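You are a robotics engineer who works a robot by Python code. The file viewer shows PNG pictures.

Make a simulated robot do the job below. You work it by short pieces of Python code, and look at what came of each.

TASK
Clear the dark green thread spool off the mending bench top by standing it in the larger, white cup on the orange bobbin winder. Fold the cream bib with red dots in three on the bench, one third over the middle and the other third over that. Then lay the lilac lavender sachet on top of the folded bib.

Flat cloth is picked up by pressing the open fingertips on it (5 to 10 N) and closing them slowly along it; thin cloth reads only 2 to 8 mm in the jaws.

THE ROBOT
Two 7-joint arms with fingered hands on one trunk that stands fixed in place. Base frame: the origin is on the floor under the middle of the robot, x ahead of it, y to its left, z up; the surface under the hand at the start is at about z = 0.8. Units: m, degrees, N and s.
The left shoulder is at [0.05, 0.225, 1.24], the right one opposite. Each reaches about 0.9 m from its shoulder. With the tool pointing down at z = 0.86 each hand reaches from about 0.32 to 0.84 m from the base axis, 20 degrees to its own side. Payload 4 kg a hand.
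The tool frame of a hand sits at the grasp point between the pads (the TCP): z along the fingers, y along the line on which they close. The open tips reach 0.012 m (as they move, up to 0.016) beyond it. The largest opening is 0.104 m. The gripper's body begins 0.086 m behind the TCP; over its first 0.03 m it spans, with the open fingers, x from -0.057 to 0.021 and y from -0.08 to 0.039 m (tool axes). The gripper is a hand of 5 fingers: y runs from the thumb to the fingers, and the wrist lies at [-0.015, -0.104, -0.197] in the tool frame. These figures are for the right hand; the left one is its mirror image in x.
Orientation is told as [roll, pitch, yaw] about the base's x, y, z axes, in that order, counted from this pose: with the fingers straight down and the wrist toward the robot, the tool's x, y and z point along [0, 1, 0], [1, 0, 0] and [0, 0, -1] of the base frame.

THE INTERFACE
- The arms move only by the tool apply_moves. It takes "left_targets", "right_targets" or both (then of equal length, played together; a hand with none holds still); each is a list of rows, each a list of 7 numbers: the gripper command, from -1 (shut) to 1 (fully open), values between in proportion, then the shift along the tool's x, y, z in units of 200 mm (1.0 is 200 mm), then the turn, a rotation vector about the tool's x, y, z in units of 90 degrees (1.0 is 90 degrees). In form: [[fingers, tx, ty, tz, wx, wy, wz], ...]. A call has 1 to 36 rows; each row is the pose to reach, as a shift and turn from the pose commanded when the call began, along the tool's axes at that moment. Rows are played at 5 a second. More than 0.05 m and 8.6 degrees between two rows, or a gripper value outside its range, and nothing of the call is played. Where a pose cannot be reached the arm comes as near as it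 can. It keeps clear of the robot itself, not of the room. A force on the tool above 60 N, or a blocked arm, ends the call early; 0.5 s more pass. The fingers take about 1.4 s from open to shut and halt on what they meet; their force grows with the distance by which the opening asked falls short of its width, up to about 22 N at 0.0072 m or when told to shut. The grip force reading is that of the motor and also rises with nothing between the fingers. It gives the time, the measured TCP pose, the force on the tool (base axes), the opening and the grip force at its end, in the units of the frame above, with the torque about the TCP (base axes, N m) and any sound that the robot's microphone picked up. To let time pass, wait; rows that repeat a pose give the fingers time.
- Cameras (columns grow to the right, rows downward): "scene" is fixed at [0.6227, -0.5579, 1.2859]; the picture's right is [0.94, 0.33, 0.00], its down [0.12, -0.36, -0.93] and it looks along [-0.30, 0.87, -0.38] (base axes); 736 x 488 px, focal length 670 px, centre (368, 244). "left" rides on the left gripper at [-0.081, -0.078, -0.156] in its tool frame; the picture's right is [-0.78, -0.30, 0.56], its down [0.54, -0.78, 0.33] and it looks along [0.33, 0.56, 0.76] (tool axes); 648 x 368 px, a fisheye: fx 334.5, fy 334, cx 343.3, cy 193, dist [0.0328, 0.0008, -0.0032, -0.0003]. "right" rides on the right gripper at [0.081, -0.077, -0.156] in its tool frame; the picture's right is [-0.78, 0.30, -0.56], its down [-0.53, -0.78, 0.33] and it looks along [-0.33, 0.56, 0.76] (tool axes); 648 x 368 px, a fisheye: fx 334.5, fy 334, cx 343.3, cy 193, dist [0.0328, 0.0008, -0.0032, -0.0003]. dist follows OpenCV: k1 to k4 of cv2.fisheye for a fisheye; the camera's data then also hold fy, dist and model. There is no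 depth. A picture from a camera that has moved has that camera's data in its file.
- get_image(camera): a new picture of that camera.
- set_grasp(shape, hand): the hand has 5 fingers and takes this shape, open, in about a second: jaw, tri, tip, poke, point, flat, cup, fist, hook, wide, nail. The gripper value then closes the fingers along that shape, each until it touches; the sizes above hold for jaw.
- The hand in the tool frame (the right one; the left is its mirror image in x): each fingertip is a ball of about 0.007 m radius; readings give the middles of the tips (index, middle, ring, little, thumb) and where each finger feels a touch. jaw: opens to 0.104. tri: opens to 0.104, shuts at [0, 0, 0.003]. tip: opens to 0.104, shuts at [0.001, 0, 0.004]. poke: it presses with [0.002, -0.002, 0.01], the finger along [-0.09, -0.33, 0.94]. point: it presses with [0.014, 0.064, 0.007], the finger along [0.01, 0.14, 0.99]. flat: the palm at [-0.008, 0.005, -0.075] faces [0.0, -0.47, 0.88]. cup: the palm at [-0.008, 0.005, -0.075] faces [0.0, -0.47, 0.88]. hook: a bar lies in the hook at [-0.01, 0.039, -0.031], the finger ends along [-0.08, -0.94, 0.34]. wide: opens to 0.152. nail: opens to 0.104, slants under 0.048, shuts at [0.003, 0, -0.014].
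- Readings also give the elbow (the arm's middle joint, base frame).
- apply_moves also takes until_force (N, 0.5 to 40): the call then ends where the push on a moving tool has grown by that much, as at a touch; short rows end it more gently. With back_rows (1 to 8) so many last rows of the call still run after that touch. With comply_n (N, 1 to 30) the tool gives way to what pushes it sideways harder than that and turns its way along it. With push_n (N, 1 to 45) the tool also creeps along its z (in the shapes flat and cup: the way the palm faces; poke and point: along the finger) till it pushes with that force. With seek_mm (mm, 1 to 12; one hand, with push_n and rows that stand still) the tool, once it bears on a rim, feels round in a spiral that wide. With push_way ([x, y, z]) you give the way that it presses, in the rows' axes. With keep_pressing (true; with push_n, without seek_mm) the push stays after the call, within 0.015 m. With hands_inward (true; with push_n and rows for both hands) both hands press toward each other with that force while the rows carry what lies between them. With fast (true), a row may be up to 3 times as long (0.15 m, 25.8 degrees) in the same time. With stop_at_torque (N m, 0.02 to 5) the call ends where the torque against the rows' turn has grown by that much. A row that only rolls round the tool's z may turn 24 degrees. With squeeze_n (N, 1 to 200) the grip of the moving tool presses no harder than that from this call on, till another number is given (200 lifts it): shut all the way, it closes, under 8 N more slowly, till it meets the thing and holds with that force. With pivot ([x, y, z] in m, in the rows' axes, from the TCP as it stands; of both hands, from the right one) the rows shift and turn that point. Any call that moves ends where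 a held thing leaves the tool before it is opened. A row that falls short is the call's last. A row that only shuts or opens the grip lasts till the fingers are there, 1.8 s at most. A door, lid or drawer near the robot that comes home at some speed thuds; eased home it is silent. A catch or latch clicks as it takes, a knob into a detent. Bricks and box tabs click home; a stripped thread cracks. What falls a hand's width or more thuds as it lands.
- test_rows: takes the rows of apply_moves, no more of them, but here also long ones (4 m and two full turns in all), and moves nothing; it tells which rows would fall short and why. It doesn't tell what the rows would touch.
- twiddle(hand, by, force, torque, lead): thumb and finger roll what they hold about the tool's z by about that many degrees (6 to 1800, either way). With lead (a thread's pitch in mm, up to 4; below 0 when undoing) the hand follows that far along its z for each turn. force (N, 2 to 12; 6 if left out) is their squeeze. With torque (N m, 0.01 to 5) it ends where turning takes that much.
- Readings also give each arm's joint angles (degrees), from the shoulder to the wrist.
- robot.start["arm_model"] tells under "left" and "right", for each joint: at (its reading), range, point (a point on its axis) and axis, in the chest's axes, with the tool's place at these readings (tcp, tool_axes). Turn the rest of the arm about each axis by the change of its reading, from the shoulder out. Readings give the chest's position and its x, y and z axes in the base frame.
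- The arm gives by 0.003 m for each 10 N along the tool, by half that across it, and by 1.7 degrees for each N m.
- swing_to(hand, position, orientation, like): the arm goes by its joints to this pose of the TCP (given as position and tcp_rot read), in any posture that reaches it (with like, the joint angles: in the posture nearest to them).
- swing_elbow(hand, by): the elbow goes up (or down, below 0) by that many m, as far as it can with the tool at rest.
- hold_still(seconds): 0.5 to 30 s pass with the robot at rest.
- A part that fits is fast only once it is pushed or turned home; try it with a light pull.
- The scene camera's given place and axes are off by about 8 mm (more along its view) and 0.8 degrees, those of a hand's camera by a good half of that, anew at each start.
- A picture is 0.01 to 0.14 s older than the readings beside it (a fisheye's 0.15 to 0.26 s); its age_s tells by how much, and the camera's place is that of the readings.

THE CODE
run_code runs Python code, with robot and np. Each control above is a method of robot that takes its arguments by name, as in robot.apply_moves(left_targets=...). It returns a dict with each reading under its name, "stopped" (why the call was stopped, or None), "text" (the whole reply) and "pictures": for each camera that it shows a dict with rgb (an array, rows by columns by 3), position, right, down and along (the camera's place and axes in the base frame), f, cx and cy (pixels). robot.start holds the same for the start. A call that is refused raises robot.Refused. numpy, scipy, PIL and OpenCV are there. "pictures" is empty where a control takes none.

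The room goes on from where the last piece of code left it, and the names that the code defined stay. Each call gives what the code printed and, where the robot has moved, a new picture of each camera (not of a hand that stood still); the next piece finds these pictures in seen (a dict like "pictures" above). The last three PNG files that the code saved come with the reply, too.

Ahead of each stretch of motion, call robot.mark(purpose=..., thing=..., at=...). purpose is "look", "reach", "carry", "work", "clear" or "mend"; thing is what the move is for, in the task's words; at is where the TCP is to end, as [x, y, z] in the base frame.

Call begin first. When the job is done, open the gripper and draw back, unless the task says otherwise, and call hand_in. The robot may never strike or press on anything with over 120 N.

Request:
begin()

```text
The code runs in /workdir/runs/start0.
time_s: 0.0
left_position: [0.4288, 0.4745, 1.1287]
left_tcp_rot: [-0.1, 0.1, 0.0]
left_contact_force: [-0.2, 0.3, -0.3]
left_moment: [-0.04, 0.02, 0.0]
left_gripper_width: 0.1034
left_grip_force: 0.1
left_shape: jaw
left_fingertips: [[-0.0062, 0.0585, 0.0033], [0.0111, 0.0587, 0.0039], [0.0278, 0.0601, 0.0], [0.0431, 0.0574, -0.0188], [-0.0002, -0.0587, 0.0018]]
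left_joint angles: [-2.8, 71.3, 33.5, 116.9, 73.7, -89.7, 15.8]
left_elbow: [0.0604, 0.5619, 1.1375]
right_position: [0.6412, -0.0282, 1.0749]
right_tcp_rot: [0.0, 0.0, 0.0]
right_contact_force: [0.9, -0.5, -0.6]
right_moment: [0.02, -0.02, 0.02]
right_gripper_width: 0.1037
right_grip_force: 0.1
right_shape: jaw
right_fingertips: [[0.0057, 0.0576, 0.0029], [-0.0108, 0.0599, 0.0038], [-0.0283, 0.0589, 0.0], [-0.0429, 0.0573, -0.0196], [0.0003, -0.06, 0.002]]
right_joint angles: [87.6, 21.1, -81.2, 87.0, 53.7, -82.0, 65.6]
right_elbow: [0.3835, -0.3324, 1.2276]
chest position: [0.0006, -0.0001, 1.2405]
chest axes: [[1.0, 0.0, 0.0], [0.0, 1.0, 0.0], [0.0, 0.0, 1.0]]
at 0 s; pictures: scene, right, left
```

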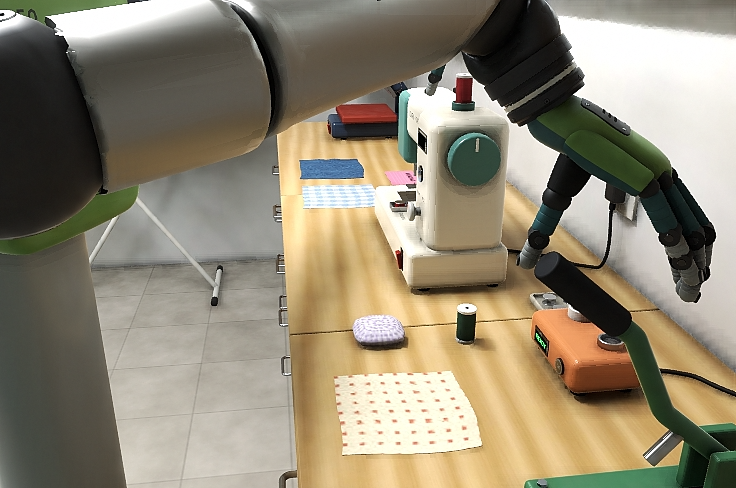

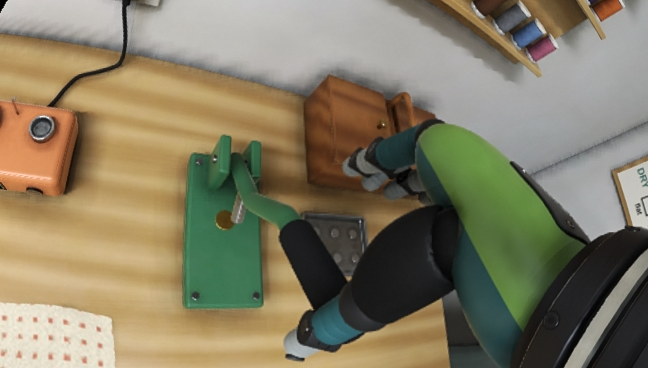

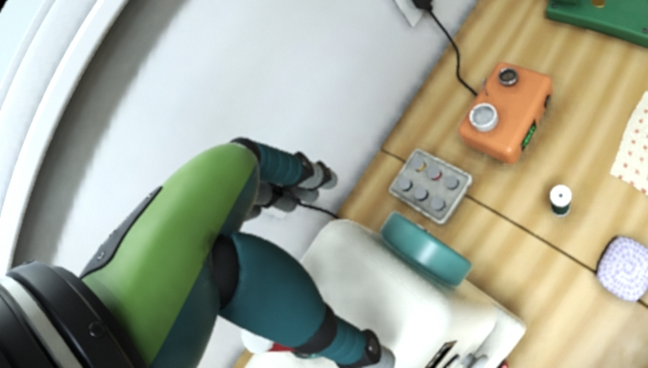

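```python
import numpy as np, cv2
from PIL import Image
S=robot.start
print(S.keys())
for k,p in S['pictures'].items():
    print(k,{a:b for a,b in p.items() if a!='rgb'})
    Image.fromarray(p['rgb']).save(f'start_{k}.png')
print(S['arm_model'])
def crop(p,box,sc,name):
    im=Image.fromarray(p['rgb']).crop(box); im=im.resize((im.width*sc,im.height*sc),Image.BICUBIC); im.save(name)
crop(S['pictures']['scene'],(300,240,680,488),3,'a.png')
crop(S['pictures']['left'],(380,0,648,330),4,'b.png')
crop(S['pictures']['right'],(0,0,320,368),3,'c.png')
```

```text
dict_keys(['stopped', 'text', 'time_s', 'left_position', 'left_tcp_rot', 'left_contact_force', 'left_moment', 'left_gripper_width', 'left_grip_force', 'left_shape', 'left_fingertips', 'left_joint angles', 'left_elbow', 'right_position', 'right_tcp_rot', 'right_contact_force', 'right_moment', 'right_gripper_width', 'right_grip_force', 'right_shape', 'right_fingertips', 'right_joint angles', 'right_elbow', 'chest position', 'chest axes', 'pictures', 'arm_model'])
scene {'position': array([ 0.6227, -0.5579,  1.2859]), 'right': array([0.9443, 0.3292, 0.    ]), 'down': array([ 0.124 , -0.3558, -0.9263]), 'along': array([-0.3049,  0.8747, -0.3768]), 'f': 670.4, 'cx': 368.0, 'cy': 244.0, 'age_s': 0.1}
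right {'position': array([0.5633, 0.0515, 1.2332]), 'right': array([ 0.2973, -0.7765,  0.5555]), 'down': array([-0.7766, -0.5352, -0.3323]), 'along': array([ 0.5554, -0.3326, -0.7623]), 'f': 334.5, 'cx': 343.3, 'cy': 193.0, 'fy': 334.0, 'dist': array([ 0.0328,  0.0008, -0.0032, -0.0003]), 'model': 'fisheye', 'age_s': 0.221}
left {'position': array([0.3515, 0.3927, 1.2848]), 'right': array([-0.2939, -0.7765, -0.5573]), 'down': array([-0.7773,  0.5335, -0.3333]), 'along': array([ 0.5562,  0.3353, -0.7604]), 'f': 334.5, 'cx': 343.3, 'cy': 193.0, 'fy': 334.0, 'dist': array([ 0.0328,  0.0008, -0.0032, -0.0003]), 'model': 'fisheye', 'age_s': 0.189}
{'left': {'at': [-2.77, 71.32, 33.48, 116.9, 73.72, -89.66, 15.76], 'range': [[-66.0, 170.0], [-23.0, 147.0], [-147.0, 147.0], [2.0, 144.0], [-164.0, 164.0], [-115.0, 115.0], [-172.0, 172.0]], 'point': [[0.05, 0.155, 0.0], [0.05, 0.225, 0.0], [0.0484, 0.3245, -0.0336], [0.0618, 0.5601, -0.1023], [0.1508, 0.55, -0.043], [0.3241, 0.4892, 0.0859], [0.3573, 0.4893, 0.0419]], 'axis': [[0.0, -1.0, 0.0], [0.9988, 0.0, -0.0483], [0.0155, -0.9473, 0.3199], [0.5129, -0.2671, -0.8158], [-0.7724, 0.271, -0.5743], [-0.2157, -0.9626, -0.1641], [-0.6019, -0.0012, 0.7985]], 'slides': [False, False, False, False, False, False, False], 'tcp': [0.4286, 0.4744, -0.1114], 'tool_axes': [[-0.0013, 1.0, 0.0006], [1.0, 0.0013, 0.0002], [0.0002, 0.0006, -1.0]]}, 'right': {'at': [87.57, 21.1, -81.24, 87.04, 53.72, -82.04, 65.65], 'range': [[-66.0, 170.0], [-23.0, 147.0], [-147.0, 147.0], [2.0, 144.0], [-164.0, 164.0], [-115.0, 115.0], [-172.0, 172.0]], 'point': [[0.05, -0.155, 0.0], [0.05, -0.225, 0.0], [0.1479, -0.2628, -0.0041], [0.3835, -0.3325, -0.0111], [0.445, -0.2454, 0.0022], [0.5369, -0.0429, 0.0325], [0.5699, -0.0429, -0.0114]], 'axis': [[0.0, -1.0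, 0.0], [-0.0423, 0.0, -0.9991], [0.9321, -0.36, -0.0395], [-0.0129, -0.142, 0.9898], [0.4095, 0.9023, 0.1348], [0.7278, -0.4122, 0.5481], [0.6016, -0.0001, -0.7988]], 'slides': [False, False, False, False, False, False, False], 'tcp': [0.6412, -0.0279, -0.1648], 'tool_axes': [[0.0, 1.0, -0.0002], [1.0, 0.0, -0.0003], [-0.0003, -0.0002, -1.0]]}}
at 0 s; pictures: a.png, b.png, c.png
```

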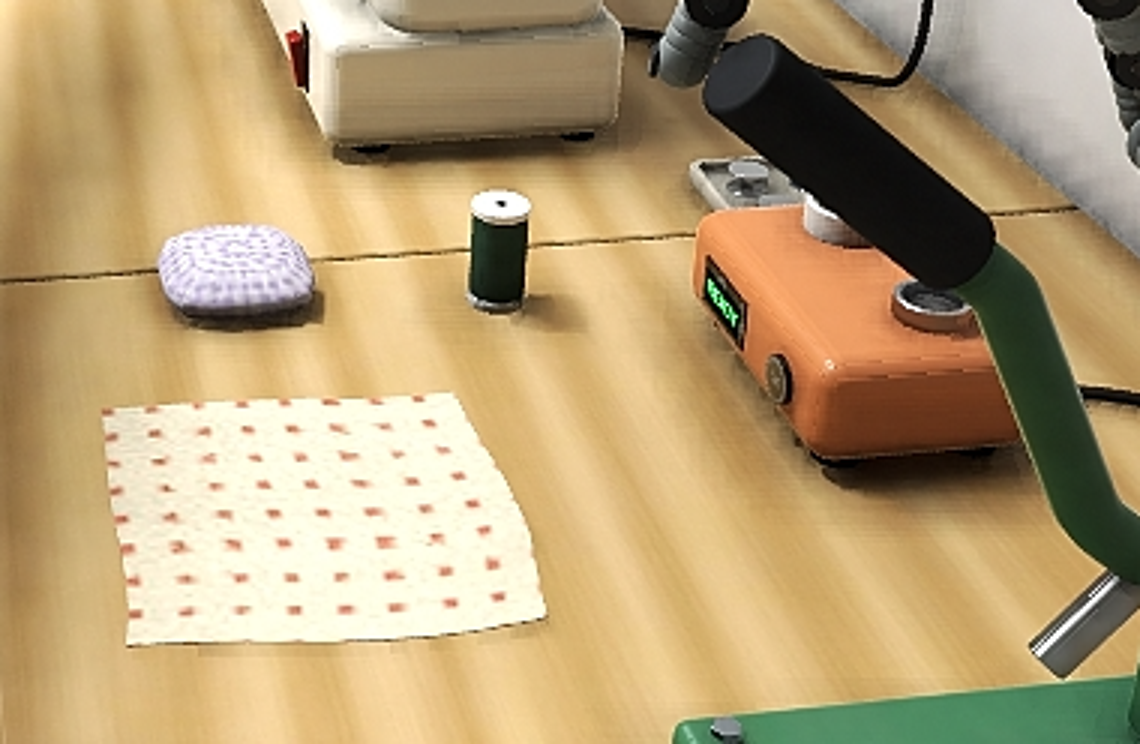

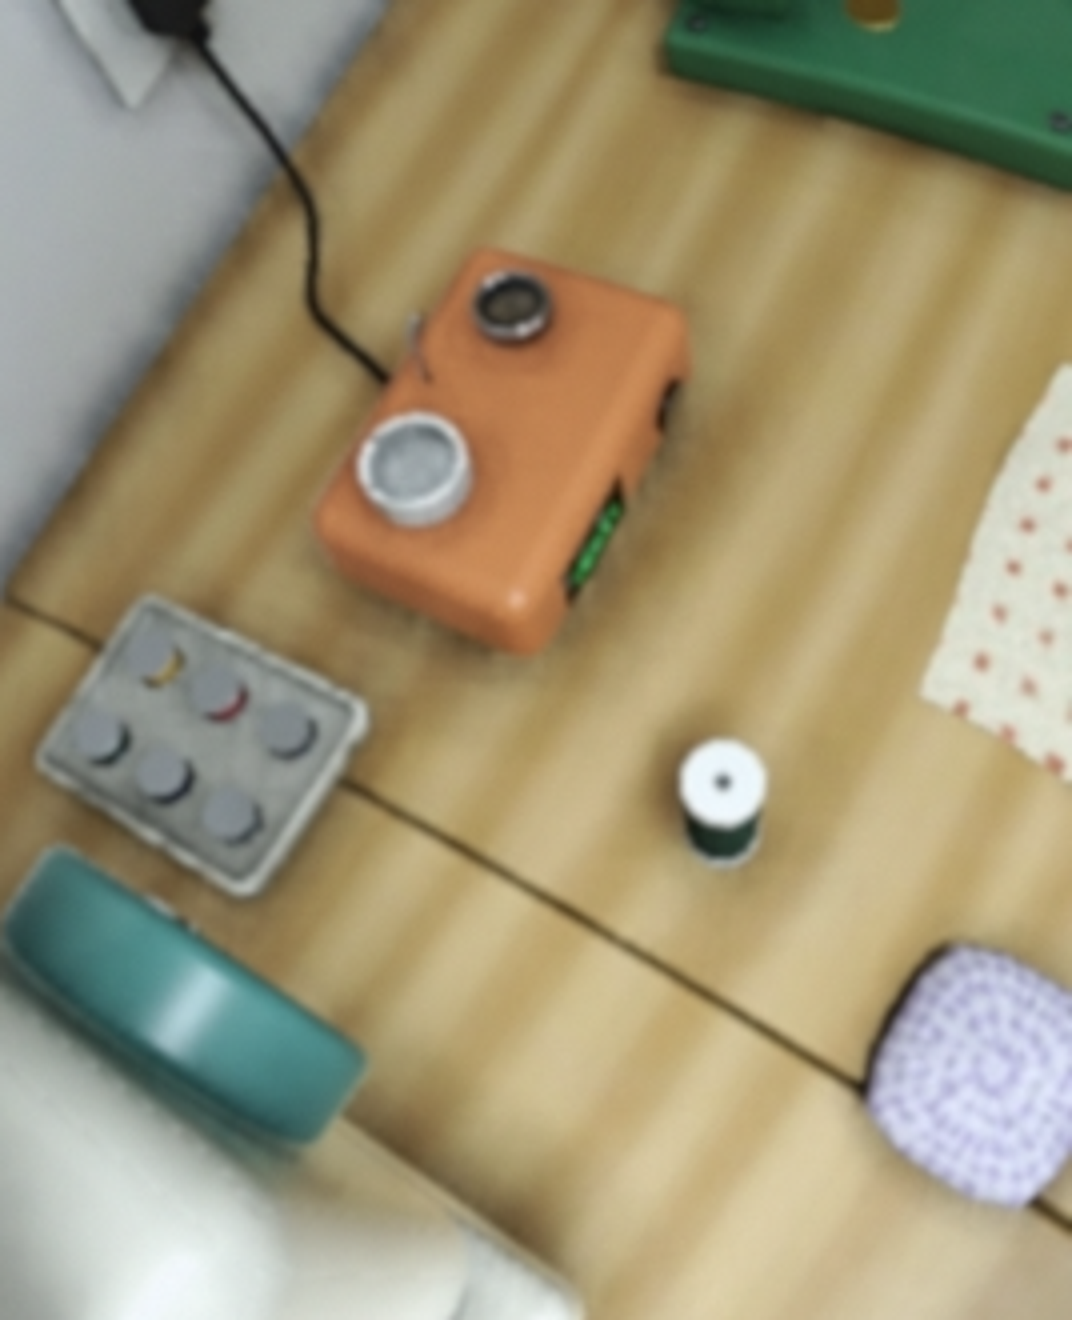

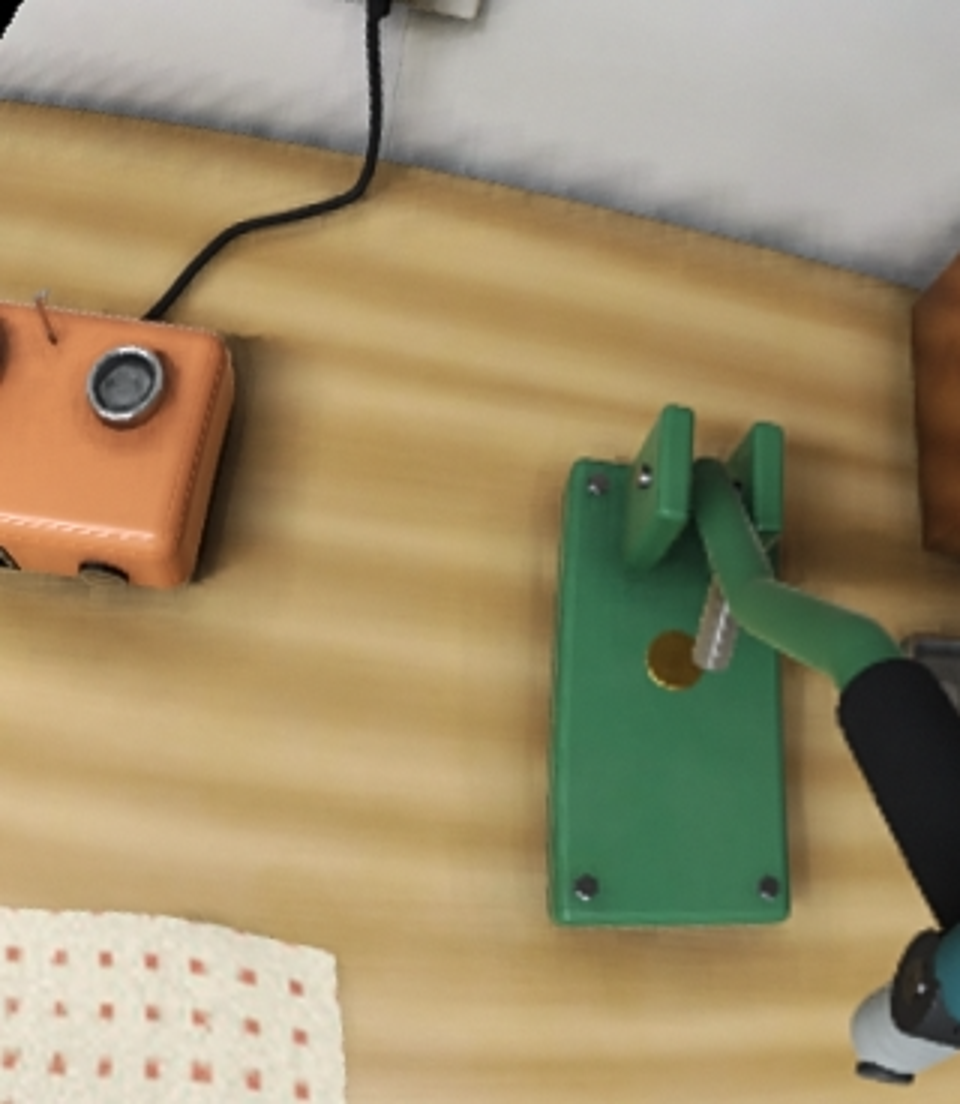

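```python
from scipy.spatial.transform import Rotation as Rot
def ray(p,u,v):
    if p.get('model')=='fisheye':
        K=np.array([[p['f'],0,p['cx']],[0,p['fy'],p['cy']],[0,0,1.]])
        x=(u-p['cx'])/p['f']; y=(v-p['cy'])/p['fy']; td=np.hypot(x,y); k=p['dist']; th=td
        for _ in range(20):
            th=td/(1+k[0]*th**2+k[1]*th**4+k[2]*th**6+k[3]*th**8)
        s=np.sin(th)/max(td,1e-9); d=np.array([x*s,y*s,np.cos(th)])
    else:
        d=np.array([(u-p['cx'])/p['f'],(v-p['cy'])/p['f'],1.])
    w=d[0]*p['right']+d[1]*p['down']+d[2]*p['along']
    return np.array(p['position']),w/np.linalg.norm(w)
def proj(p,X):
    q=np.array(X)-p['position']; c=np.array([q@p['right'],q@p['down'],q@p['along']])
    if p.get('model')=='fisheye':
        r=np.hypot(c[0],c[1]); th=np.arctan2(r,c[2]); k=p['dist']
        td=th*(1+k[0]*th**2+k[1]*th**4+k[2]*th**6+k[3]*th**8)
        return np.array([p['cx']+p['f']*td*c[0]/r,p['cy']+p['fy']*td*c[1]/r])
    return np.array([p['cx']+p['f']*c[0]/c[2],p['cy']+p['f']*c[1]/c[2]])
def onz(p,u,v,z):
    o,d=ray(p,u,v); return o+d*(z-o[2])/d[2]
def tri(*obs):
    A=np.zeros((3,3));b=np.zeros(3);rs=[]
    for p,u,v in obs:
        o,d=ray(p,u,v);M=np.eye(3)-np.outer(d,d);A+=M;b+=M@o;rs.append((o,M))
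    X=np.linalg.solve(A,b); return X.round(4),[round(float(np.linalg.norm(M@(X-o))),4) for o,M in rs]
np.set_printoptions(precision=4,suppress=True)
P0=S['pictures'];sc,L0,R0=P0['scene'],P0['left'],P0['right']
fa=lambda x,y:(300+(x+.5)/3-.5,240+(y+.5)/3-.5)
fb=lambda x,y:(380+(x+.5)/4-.5,(y+.5)/4-.5)
fc=lambda x,y:((x+.5)/3-.5,(y+.5)/3-.5)
print('spool top',tri((sc,*fa(501,204)),(L0,*fb(722,782))))
print('bib far-left corner',tri((sc,*fa(453,392)),(L0,*fb(920,692))))
print('bib far-right',tri((sc,*fa(547,618)),(R0,*fc(335,957))))
print('small cup',tri((sc,*fa(935,297)),(L0,*fb(512,302)),(R0,*fc(126,383))))
print('small cup LR',tri((L0,*fb(512,302)),(R0,*fc(126,383))))
print('press bolt',tri((sc,*fa(725,726)),(R0,*fc(586,885))))
print('press bolt',tri((sc,*fa(725,726)),(R0,*fc(586,885)),(L0,*fb(1062,122))))
print('sachet',tri((sc,*fa(238,252)),(L0,*fb(995,1068))))
for n,c in dict(nl=(103,409),fl=(453,392),fr=(547,618),nr=(127,646),spoolbase=(497,302)).items(): print(n,onz(sc,*fa(*c),0.8))
print('L bib',onz(L0,*fb(920,692),.8),'R bib',onz(R0,*fc(335,957),.8))
for z in (.86,.87,.88,.89): print('cup',z,onz(L0,*fb(413,458),z))
print('handle top',tri((sc,*fa(745,72)),(R0,345,325)))
```

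```text
spool top (array([0.4756, 0.3016, 0.8374]), [0.0019, 0.0019])
bib far-left corner (array([0.4749, 0.2088, 0.788 ]), [0.0014, 0.0014])
bib far-right (array([0.5415, 0.0791, 0.7791]), [0.0016, 0.0016])
small cup (array([0.6719, 0.2564, 0.8553]), [0.0066, 0.004, 0.0078])
small cup LR (array([0.6681, 0.2568, 0.867 ]), [0.0027, 0.0027])
press bolt (array([0.6152, 0.002 , 0.8132]), [0.0038, 0.0038])
press bolt (array([ 0.6145, -0.0036,  0.8223]), [0.005, 0.0078, 0.0055])
sachet (array([0.3514, 0.269 , 0.8053]), [0.0002, 0.0002])
nl [0.3374 0.1268 0.8   ]
fl [0.4772 0.1896 0.8   ]
fr [0.5434 0.0527 0.8   ]
nr [ 0.4028 -0.0127  0.8   ]
spoolbase [0.4798 0.2724 0.8   ]
L bib [0.4733 0.2136 0.8   ] R bib [0.544  0.0779 0.8   ]
cup 0.86 [0.6368 0.3246 0.86  ]
cup 0.87 [0.6301 0.3262 0.87  ]
cup 0.88 [0.6233 0.3278 0.88  ]
cup 0.89 [0.6166 0.3294 0.89  ]
handle top (array([ 0.6014, -0.0494,  1.0713]), [0.0042, 0.0042])
at 0 s; pictures: none, as the robot has not moved
```

```python
for n,c in dict(mach_nr=(410,293),mach_fr=(505,285),mach_nl=(377,222),edge1=(297,470),edge2=(283,250),wall1=(660,308),wall2=(735,378),seam1=(292,334),seam2=(655,309)).items(): print(n,onz(sc,*c,0.79))
print('wheel',tri((sc,474,133),(L0,428,251)))
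print('wheel near',tri((sc,447,160),(L0,470,266)))
print('wheel far',tri((sc,501,158),(L0,395,213)))
print('red spool',tri((sc,464,76),(L0,257,340)))
print('L thumb in scene',proj(sc,[0.4288-.0587,0.4745,1.127]),'R thumb',proj(sc,[0.6412-.06,-0.028,1.073]), 'R idx',proj(sc,[0.6412+.0576,-0.0225,1.072]))
print('R thumb in R',proj(R0,[0.6412-.06,-0.028,1.073]), 'R idx',proj(R0,[0.6412+.0576,-0.0225,1.072]))
print('L thumb in L',proj(L0,[0.4288-.0587,0.4745,1.127]), 'L idx',proj(L0,[0.4288+.0585,0.4745-.0062,1.1254]))
print('handle base',tri((sc,620,325),(R0,295,228)))
crop(sc,(360,40,736,330),3,'a.png')
crop(R0,(250,100,480,368),4,'b.png')
crop(L0,(200,120,540,368),3,'c.png')
```

```text
mach_nr [0.3587 0.4119 0.79  ]
mach_fr [0.5033 0.4949 0.79  ]
mach_nl [0.1985 0.7173 0.79  ]
edge1 [ 0.3614 -0.0398  0.79  ]
edge2 [0.0773 0.5106 0.79  ]
wall1 [0.7487 0.4911 0.79  ]
wall2 [0.8317 0.3103 0.79  ]
seam1 [0.2315 0.2234 0.79  ]
seam2 [0.7411 0.4848 0.79  ]
wheel (array([0.4379, 0.4487, 1.0555]), [0.0053, 0.0053])
wheel near (array([0.4117, 0.4281, 1.019 ]), [0.0043, 0.0043])
wheel far (array([0.4879, 0.4661, 1.0205]), [0.0045, 0.0045])
red spool (array([0.4037, 0.5565, 1.1279]), [0.0027, 0.0027])
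L thumb in scene [433.327   81.8935] R thumb [530.9733 248.2472] R idx [684.4036 265.7767]
R thumb in R [300.4505 352.6952] R idx [355.5957 174.9435]
L thumb in L [380.5289 353.3531] L idx [328.5893 174.8344]
handle base (array([ 0.6648, -0.0179,  1.0125]), [0.0059, 0.0059])
at 0 s; pictures: a.png, b.png, c.png
```

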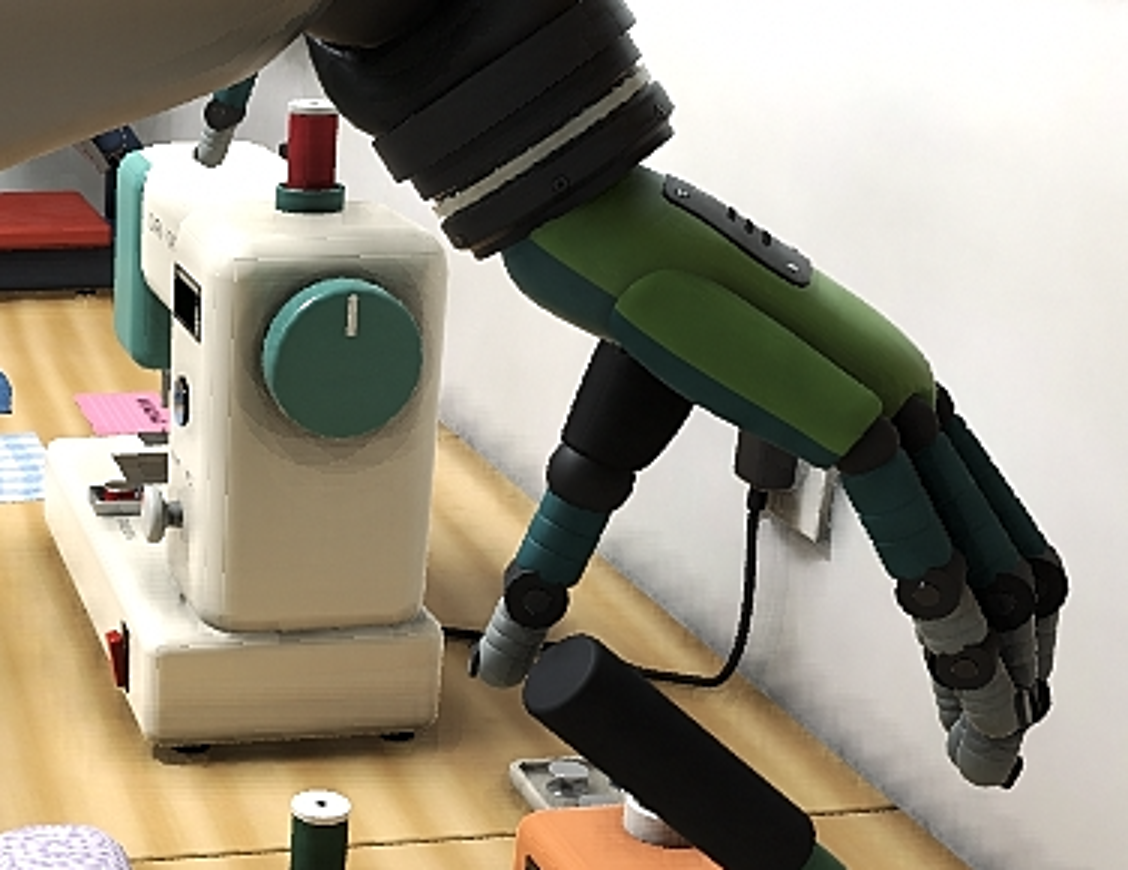

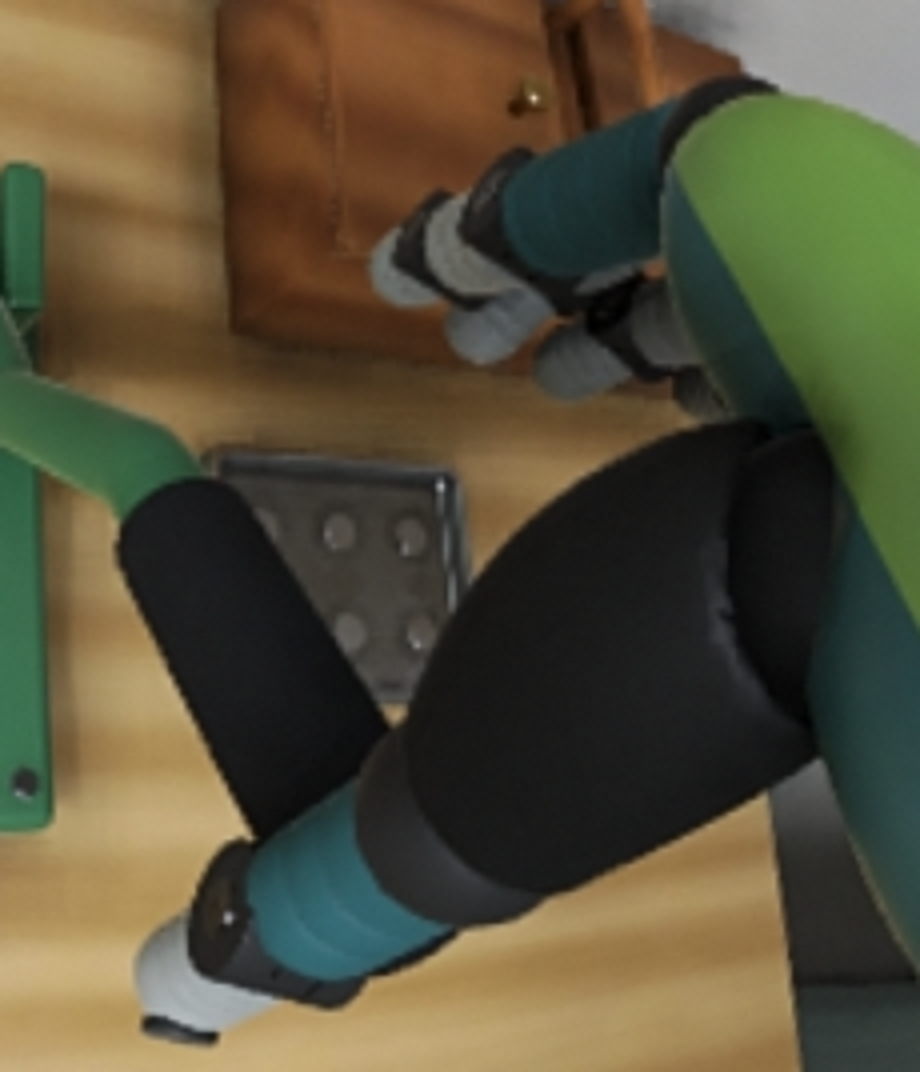

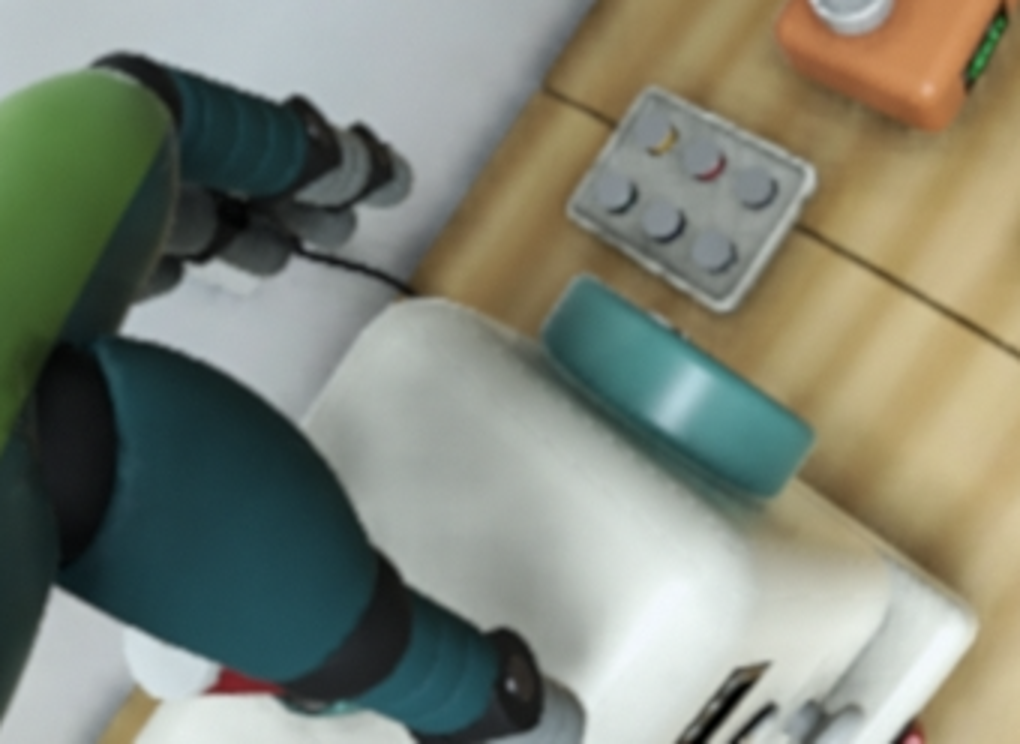

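```python
from scipy.interpolate import PchipInterpolator, CubicSpline
RB=np.array([[0,1,0],[1,0,0],[0,0,-1.]]).T
def Rrpy(r,p,y): return Rot.from_euler('xyz',[r,p,y],degrees=True).as_matrix()@RB
def rpyR(R): return Rot.from_matrix(R@RB.T).as_euler('xyz',degrees=True)
last={'r':S}
state={h:dict(p=np.array(S[h+'_position']),R=Rrpy(*S[h+'_tcp_rot']),g=1.0) for h in('left','right')}
def gw(w): return float(np.clip(w/0.104*2-1,-1,1))
def torows(h,poses):
    p0,R0_=state[h]['p'],state[h]['R'];rows=[]
    for p,R,g in poses:
        t=R0_.T@(np.array(p)-p0)/0.2; w=Rot.from_matrix(R0_.T@R).as_rotvec(degrees=True)/90
        rows.append([float(np.clip(g,-1,1)),*map(float,t),*map(float,w)])
    return rows
def path(h,wps,step=0.03,astep=6,ease=True,n=None):
    """wps: list of (pos,R or None,g or None); smooth curve from the commanded pose"""
    s=state[h];P=[s['p']];W=[np.zeros(3)];G=[s['g']]
    for p,R,g in wps:
        P.append(np.array(p,float));W.append(W[-1] if R is None else Rot.from_matrix(s['R'].T@R).as_rotvec(degrees=True));G.append(G[-1] if g is None else g)
    P=np.array(P);W=np.array(W);G=np.array(G)
    d=np.maximum(np.maximum(np.linalg.norm(np.diff(P,axis=0),axis=1)/step,np.linalg.norm(np.diff(W,axis=0),axis=1)/astep),1e-3)
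    t=np.r_[0,np.cumsum(d)];f=PchipInterpolator(t,np.c_[P,W,G])
    N=n or max(2,int(np.ceil(t[-1]*(1.2 if ease else 1))))
    u=np.arange(1,N+1)/N
    if ease: u=0.5*u+0.5*(3*u**2-2*u**3)
    return [(v[:3],s['R']@Rot.from_rotvec(v[3:6],degrees=True).as_matrix(),v[6]) for v in f(u*t[-1])]
def show(r,hs):
    last['r']=r
    print('t',r['time_s'],'stopped',r['stopped'])
    for h in hs:
        print(h,'pos',r[h+'_position'],'rot',r[h+'_tcp_rot'],'F',r[h+'_contact_force'],'M',r[h+'_moment'],'w',r[h+'_gripper_width'],'gf',r[h+'_grip_force'],'elbow',r[h+'_elbow'],'q',r[h+'_joint angles'])
def go(h,poses,sync=False,**kw):
    r=robot.apply_moves(**{h+'_targets':torows(h,poses)},**kw)
    if r['stopped'] or sync or 'push_n' in kw:
        state[h].update(p=np.array(r[h+'_position']),R=Rrpy(*r[h+'_tcp_rot']),g=poses[-1][2])
    else: state[h].update(p=np.array(poses[-1][0]),R=poses[-1][1],g=poses[-1][2])
    show(r,[h]);return r
TH=np.radians(27);A=np.array([np.cos(TH),np.sin(TH),0]);B=np.array([-np.sin(TH),np.cos(TH),0]);Z=np.array([0,0,1.])
def ab(p): return np.array([np.dot(p,A),np.dot(p,B),p[2]])
def camat(h,p,R):
    c=dict(P0[h]);R00=Rrpy(*S[h+'_tcp_rot']);p00=np.array(S[h+'_position']);M=R@R00.T
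    c['position']=p+M@(P0[h]['position']-p00)
    for k in('right','down','along'): c[k]=M@P0[h][k]
    return c
pre=np.array([0.474,0.299,0.90]);Rp=Rrpy(0,0,27)
c=camat('left',pre,Rp)
for n,X in dict(spool=[.476,.3,.84],cup=[.63,.326,.87],bibfl=[.475,.21,.79],bibfr=[.543,.078,.79]).items(): print(n,proj(c,X))
ps=path('left',[([0.455,0.36,1.115],Rrpy(0,0,14),0.7),([0.472,0.305,1.01],Rrpy(0,0,25),0.4),(pre,Rp,0.25)],step=0.035)
for p,R,g in ps: print(ab(p),rpyR(R),round(g,2))
t=robot.test_rows(left_targets=torows('left',ps));print(t)
```

```text
spool [390.0399 267.6642]
cup [354.2391  81.5646]
bibfl [524.4183 273.4852]
bibfr [674.3159 167.3816]
[0.5919 0.2069 1.1283] [-0.0761  0.0792  2.3276] 0.95
[0.5849 0.1803 1.1267] [-0.0477  0.0519  5.335 ] 0.89
[0.5775 0.1516 1.1233] [-0.0209  0.0235  8.777 ] 0.82
[0.5711 0.1245 1.118 ] [-0.0031  0.0033 12.4069] 0.74
[0.5664 0.1016 1.1071] [ 0.0012 -0.0009 16.1445] 0.65
[0.5626 0.08   1.0775] [ 0.0014 -0.001  20.173 ] 0.55
[0.56   0.0637 1.0387] [ 0.0004 -0.0003 23.5141] 0.46
[0.5589 0.0568 1.0034] [ 0.    -0.    25.208] 0.39
[0.5585 0.054  0.9722] [ 0.     0.    26.074] 0.33
[0.5582 0.0523 0.9434] [ 0.     -0.     26.6487] 0.29
[0.5581 0.0514 0.9188] [ 0.     -0.     26.9317] 0.27
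[0.5581 0.0512 0.9   ] [ 0.  0. 27.] 0.25
{'stopped': None, 'text': 'every row is in reach\nleft fingertips at the last pose, as now bent (base frame): [[0.529, 0.321, 0.897], [0.522, 0.336, 0.896], [0.515, 0.352, 0.9], [0.506, 0.364, 0.919], [0.422, 0.273, 0.897]]', 'every row is in reach': '', 'left fingertips at the last pose, as now bent (base frame)': [[0.529, 0.321, 0.897], [0.522, 0.336, 0.896], [0.515, 0.352, 0.9], [0.506, 0.364, 0.919], [0.422, 0.273, 0.897]], 'pictures': {}}
at 0 s; pictures: scene
```

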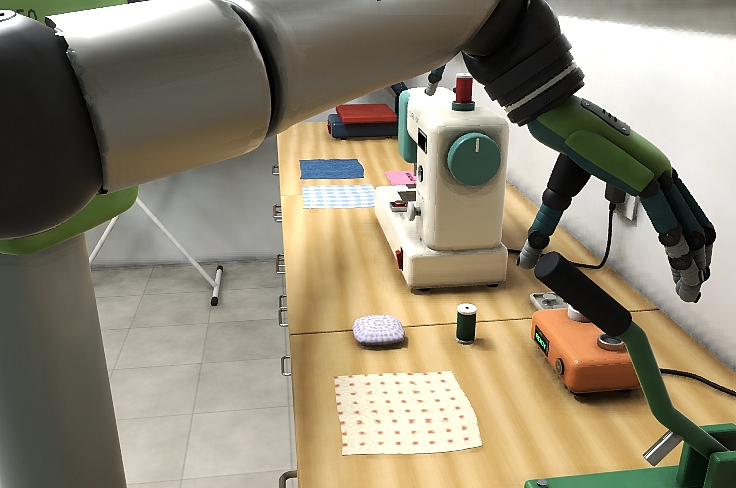

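```python
CH=np.array(S['chest position'])
def fk(h,q):
    m=S['arm_model'][h];T=np.eye(4);pts=[];axs=[]
    for i in range(7):
        a=np.array(m['axis'][i]);a=a/np.linalg.norm(a);p=np.array(m['point'][i])
        pts.append(T[:3,:3]@p+T[:3,3]+CH);axs.append(T[:3,:3]@a)
        Ri=Rot.from_rotvec(a*np.radians(q[i]-m['at'][i])).as_matrix();Ti=np.eye(4);Ti[:3,:3]=Ri;Ti[:3,3]=p-Ri@p;T=T@Ti
    return T[:3,:3]@np.array(m['tcp'])+T[:3,3]+CH,T[:3,:3]@np.array(m['tool_axes']).T,np.array(pts),np.array(axs)
def ik(h,q,p,R):
    q=np.array(q,float);rg=np.array(S['arm_model'][h]['range'])
    for _ in range(200):
        pc,Rc,pts,axs=fk(h,q);e=np.r_[p-pc,Rot.from_matrix(R@Rc.T).as_rotvec()]
        if np.linalg.norm(e)<1e-4:break
        J=np.vstack([np.cross(axs,pc-pts).T,axs.T]);dq=J.T@np.linalg.solve(J@J.T+1e-5*np.eye(6),e)
        dq*=min(1,0.05/np.abs(dq).max());q=np.clip(q+np.degrees(dq),rg[:,0],rg[:,1])
    return q,np.linalg.norm(e)
def boxd(X,lo,hi):
    x=ab(X);return np.linalg.norm(np.maximum(0,np.maximum(np.array(lo)-x,x-np.array(hi))))
def clr(pts):
    L=[pts[3]+(pts[5]-pts[3])*s for s in np.linspace(0,1,20)]
    return min(boxd(X,[.535,.205,.79],[.665,.55,1.085]) for X in L)
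q=S['left_joint angles']
for p,R,g in ps+[(np.array([.476,.3,.83]),Rp,0),(np.array([.476,.3,.92]),Rp,0),(np.array([.55,.31,.93]),Rp,0),(np.array([.63,.326,.93]),Rp,0),(np.array([.63,.326,.89]),Rp,0)]:
    q,e=ik('left',q,p,R);pts=fk('left',q)[2];print(q.round(0),round(e,4),ab(pts[3]),ab(pts[5]),round(clr(pts),3))
```

```text
[ -2.  74.  30. 120.  73. -88.  23.] 0.0 [0.3143 0.4729 1.1528] [0.5036 0.2643 1.3258] 0.199
[  0.  79.  23. 123.  72. -84.  33.] 0.0 [0.3205 0.4767 1.1831] [0.4936 0.233  1.3241] 0.212
[  1.  92.  14. 126.  73. -75.  47.] 0.0 [0.3232 0.4803 1.2549] [0.4831 0.1986 1.3207] 0.238
[ -9. 105.  16. 128.  74. -66.  61.] 0.0 [0.33   0.4627 1.3304] [0.4738 0.1655 1.3153] 0.242
[-17. 112.  20. 129.  72. -63.  73.] 0.0001 [0.3454 0.4369 1.3682] [0.4666 0.1361 1.3044] 0.24
[-27. 119.  23. 130.  66. -61.  87.] 0.0 [0.3697 0.404  1.389 ] [0.4607 0.1074 1.2748] 0.226
[-37. 124.  25. 130.  59. -61. 100.] 0.0 [0.3975 0.3706 1.3918] [0.4566 0.0852 1.236 ] 0.207
[-44. 127.  27. 129.  53. -61. 108.] 0.0 [0.4181 0.349  1.382 ] [0.455  0.0752 1.2007] 0.188
[-51. 128.  27. 128.  48. -61. 114.] 0.0 [0.4336 0.334  1.3683] [0.4543 0.0708 1.1695] 0.17
[-56. 130.  28. 127.  43. -60. 118.] 0.0 [0.4464 0.321  1.3533] [0.4539 0.068  1.1407] 0.155
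[-61. 131.  28. 125.  40. -60. 122.] 0.0 [0.4561 0.3109 1.3388] [0.4537 0.0667 1.1161] 0.142
[-65. 132.  29. 124.  37. -60. 124.] 0.0 [0.4625 0.3037 1.3271] [0.4536 0.0663 1.0973] 0.132
[-66. 147.  16. 117.  27. -51. 148.] 0.0794 [0.48   0.2167 1.3434] [0.4685 0.0658 1.0496] 0.125
[-53. 147.  13. 125.  38. -48. 139.] 0.0001 [0.4528 0.2315 1.4036] [0.4559 0.0663 1.1173] 0.158
[-56. 147.  18. 111.  50. -42. 124.] 0.0001 [0.4591 0.2267 1.3928] [0.5264 0.0417 1.1273] 0.16
[-63. 147.  25.  93.  62. -39. 105.] 0.0001 [0.4749 0.2164 1.3589] [0.6049 0.0196 1.1273] 0.169
[-66. 147.  25.  91.  57. -37. 111.] 0.0578 [0.4798 0.214  1.3451] [0.6128 0.0262 1.1079] 0.154
at 0 s; pictures: none, as the robot has not moved
```

```python
robot.mark(purpose='reach',thing='dark green thread spool',at=[0.474,0.299,0.90])
r=go('left',ps)
print(r['text'])
```

```text
t 3.0 stopped None
left pos [0.4734, 0.2994, 0.9003] rot [0.1, -0.3, 26.9] F [0.4, -0.6, -0.4] M [0.05, -0.01, 0.02] w 0.0641 gf 0.1 elbow [0.2735, 0.48, 1.3285] q [-64.6, 131.7, 28.6, 123.7, 36.9, -60.3, 124.0]
time_s: 3.0
left_position: [0.4734, 0.2994, 0.9003]
left_tcp_rot: [0.1, -0.3, 26.9]
left_contact_force: [0.4, -0.6, -0.4]
left_moment: [0.05, -0.01, 0.02]
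left_gripper_width: 0.0641
left_grip_force: 0.1
left_shape: jaw
left_fingertips: [[-0.0066, 0.0389, 0.004], [0.0123, 0.0401, 0.004], [0.0263, 0.0406, 0.0004], [0.0428, 0.0418, -0.0126], [0.0003, -0.0398, 0.0033]]
left_joint angles: [-64.6, 131.7, 28.6, 123.7, 36.9, -60.3, 124.0]
left_elbow: [0.2735, 0.48, 1.3285]
right_position: [0.6412, -0.0281, 1.075]
right_tcp_rot: [0.0, 0.0, 0.0]
right_contact_force: [0.9, -0.7, -0.1]
right_moment: [-0.01, -0.03, 0.01]
right_gripper_width: 0.1037
right_grip_force: 0.1
right_shape: jaw
right_fingertips: [[0.0057, 0.0576, 0.0029], [-0.0108, 0.0599, 0.0038], [-0.0283, 0.0589, 0.0], [-0.0429, 0.0573, -0.0196], [0.0003, -0.06, 0.002]]
right_joint angles: [87.6, 21.1, -81.2, 87.0, 53.7, -82.0, 65.6]
right_elbow: [0.3835, -0.3324, 1.2276]
left joints allow a turn about the tool's z of: [150.0, -40.0]
chest position: [0.0006, 0.0, 1.2405]
chest axes: [[1.0, 0.0, 0.0], [0.0, 1.0, -0.0001], [0.0, 0.0001, 1.0]]
at 3 s; pictures: scene, left
```

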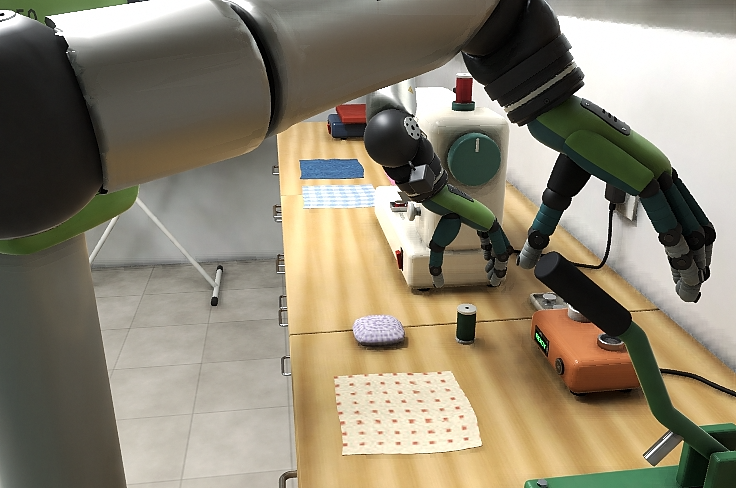

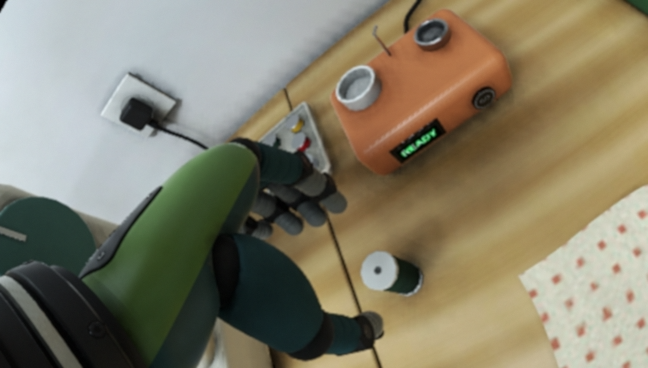

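```python
L1=seen['left'];sc1=seen['scene'];r1=r
crop(L1,(310,0,530,190),5,'a.png')
crop(L1,(300,160,648,368),4,'b.png')
crop(sc1,(400,220,660,410),5,'c.png')
print({a:b for a,b in L1.items() if a!='rgb'})
```

```text
{'position': array([0.4419, 0.1912, 1.0549]), 'right': array([ 0.0884, -0.8232, -0.5608]), 'down': array([-0.9349,  0.1257, -0.332 ]), 'along': array([ 0.3438,  0.5537, -0.7585]), 'f': 334.5, 'cx': 343.3, 'cy': 193.0, 'fy': 334.0, 'dist': array([ 0.0328,  0.0008, -0.0032, -0.0003]), 'model': 'fisheye', 'age_s': 0.185}
at 3 s; pictures: a.png, b.png, c.png
```

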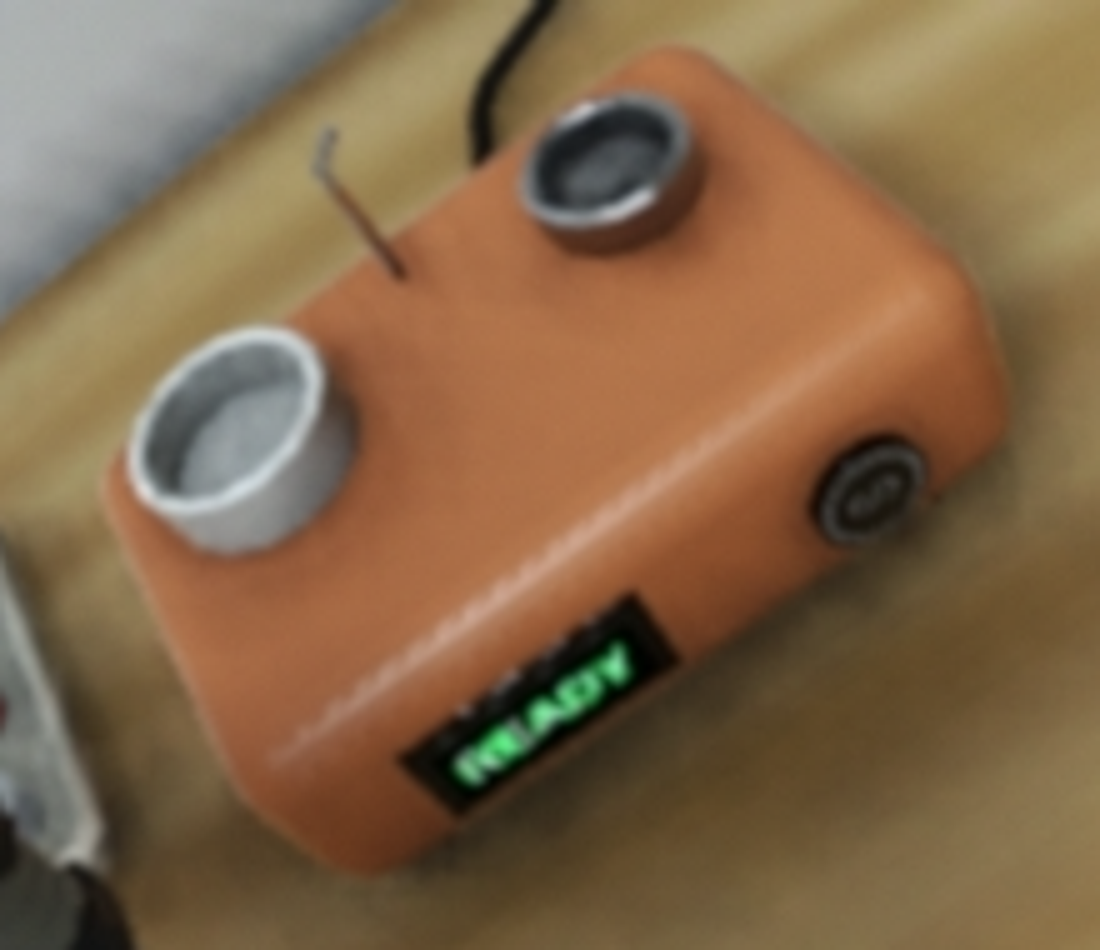

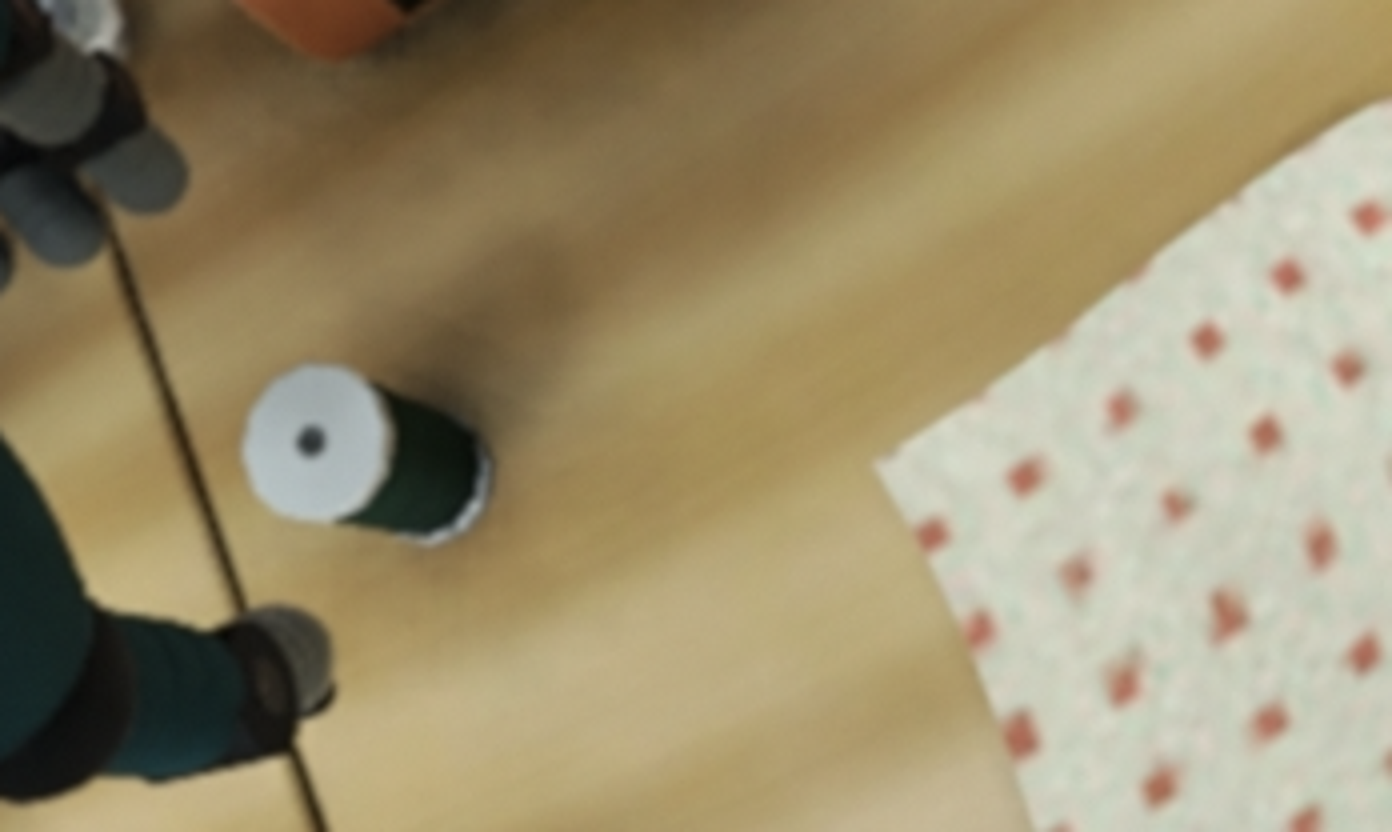

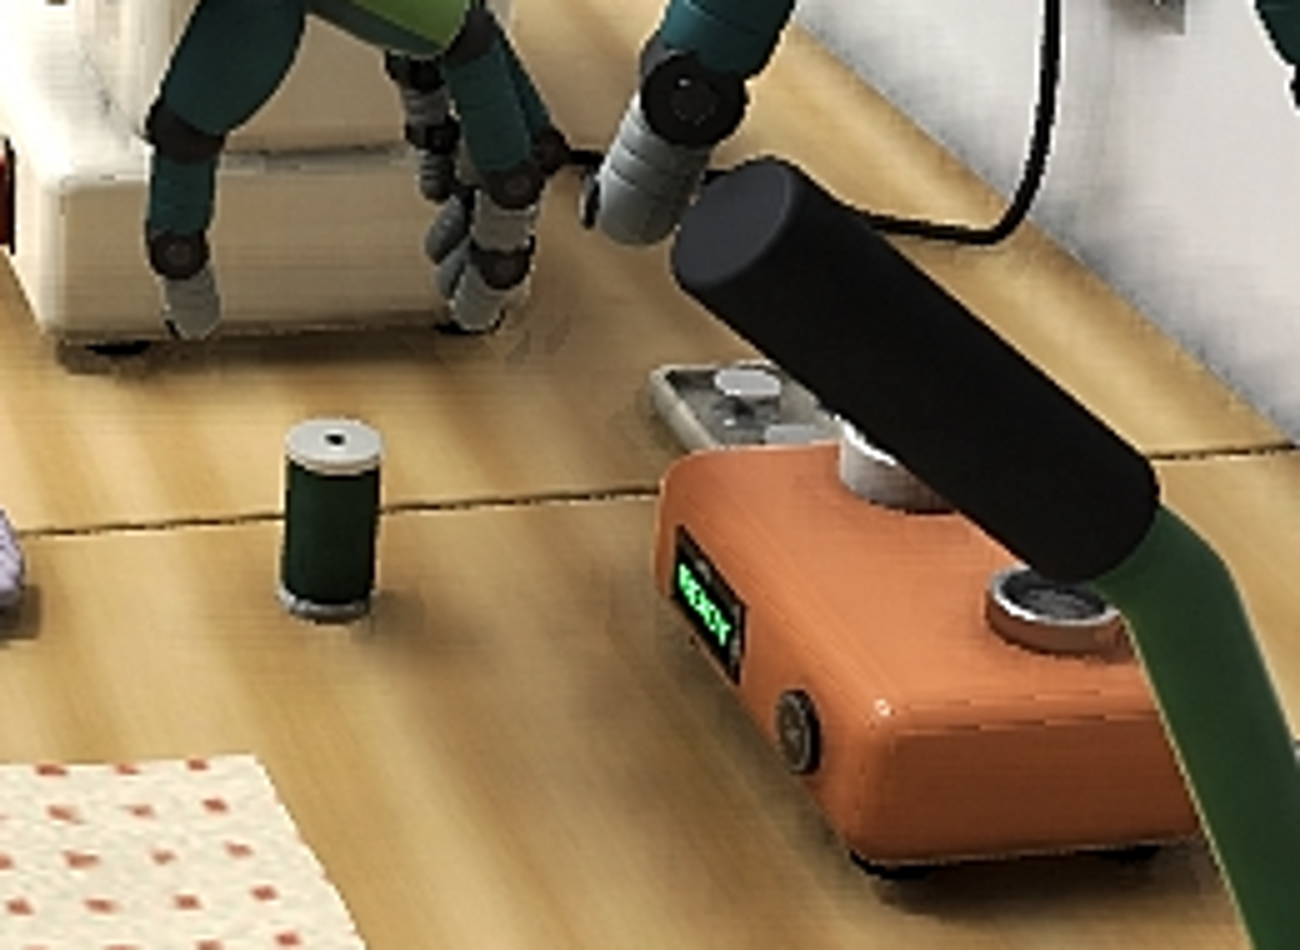

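```python
from scipy import ndimage as ndi
from scipy.optimize import least_squares
def dots(p,poly,thr=12,sig=0.8,win=7):
    im=p['rgb'].astype(float);m=np.zeros(im.shape[:2],np.uint8);cv2.fillPoly(m,[np.array(poly,np.int32)],1)
    red=ndi.gaussian_filter(im[...,0]-im[...,1],sig);red=red-np.median(red[m>0])
    pk=(red==ndi.maximum_filter(red,win))&(red>thr)&(m>0);out=[]
    for v,u in zip(*np.nonzero(pk)):
        k=3;w=np.clip(red[v-k:v+k+1,u-k:u+k+1]-0.4*red[v,u],0,None)
        if w.shape!=(2*k+1,2*k+1):continue
        yy,xx=np.mgrid[-k:k+1,-k:k+1];out.append((u+(w*xx).sum()/w.sum(),v+(w*yy).sum()/w.sum()))
    return np.array(out)
D={'sc':dots(sc,[(340,380),(449,376),(477,444),(347,451)]),
   'L0':dots(L0,[(616,172),(647,102),(647,190)],thr=8),
   'L1':dots(L1,[(530,278),(647,195),(647,367),(565,367)],win=11),
   'R0':dots(R0,[(0,308),(60,310),(108,322),(110,367),(0,367)])}
V={'sc':sc,'L0':L0,'L1':L1,'R0':R0}
import matplotlib; matplotlib.use('Agg'); import matplotlib.pyplot as plt
plt.figure(figsize=(9,9))
for k,d in D.items():
    X=np.array([ab(onz(V[k],*x,0.79)) for x in d]);plt.plot(-X[:,1],X[:,0],'o',label=k)
plt.axis('equal');plt.legend();plt.grid();plt.savefig('a.png')
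fa1=lambda x,y:(310+(x+.5)/5-.5,(y+.5)/5-.5)
fb1=lambda x,y:(300+(x+.5)/4-.5,160+(y+.5)/4-.5)
fc1=lambda x,y:(400+(x+.5)/5-.5,220+(y+.5)/5-.5)
print('spool',tri((L0,*fb(722,782)),(L1,*fb1(311,440))))
print('cup',tri((L0,*fb(413,458)),(L1,*fa1(228,420))))
print('corner',tri((L0,*fb(920,692)),(L1,*fb1(874,461))))
print('small',tri((L0,*fb(512,302)),(L1,*fa1(607,160))))
```

```text
Traceback (most recent call last):
  File "code8", line 17, in <module>
    import matplotlib; matplotlib.use('Agg'); import matplotlib.pyplot as plt
    ^^^^^^^^^^^^^^^^^
ModuleNotFoundError: No module named 'matplotlib'
at 3 s; pictures: none, as the robot has not moved
```

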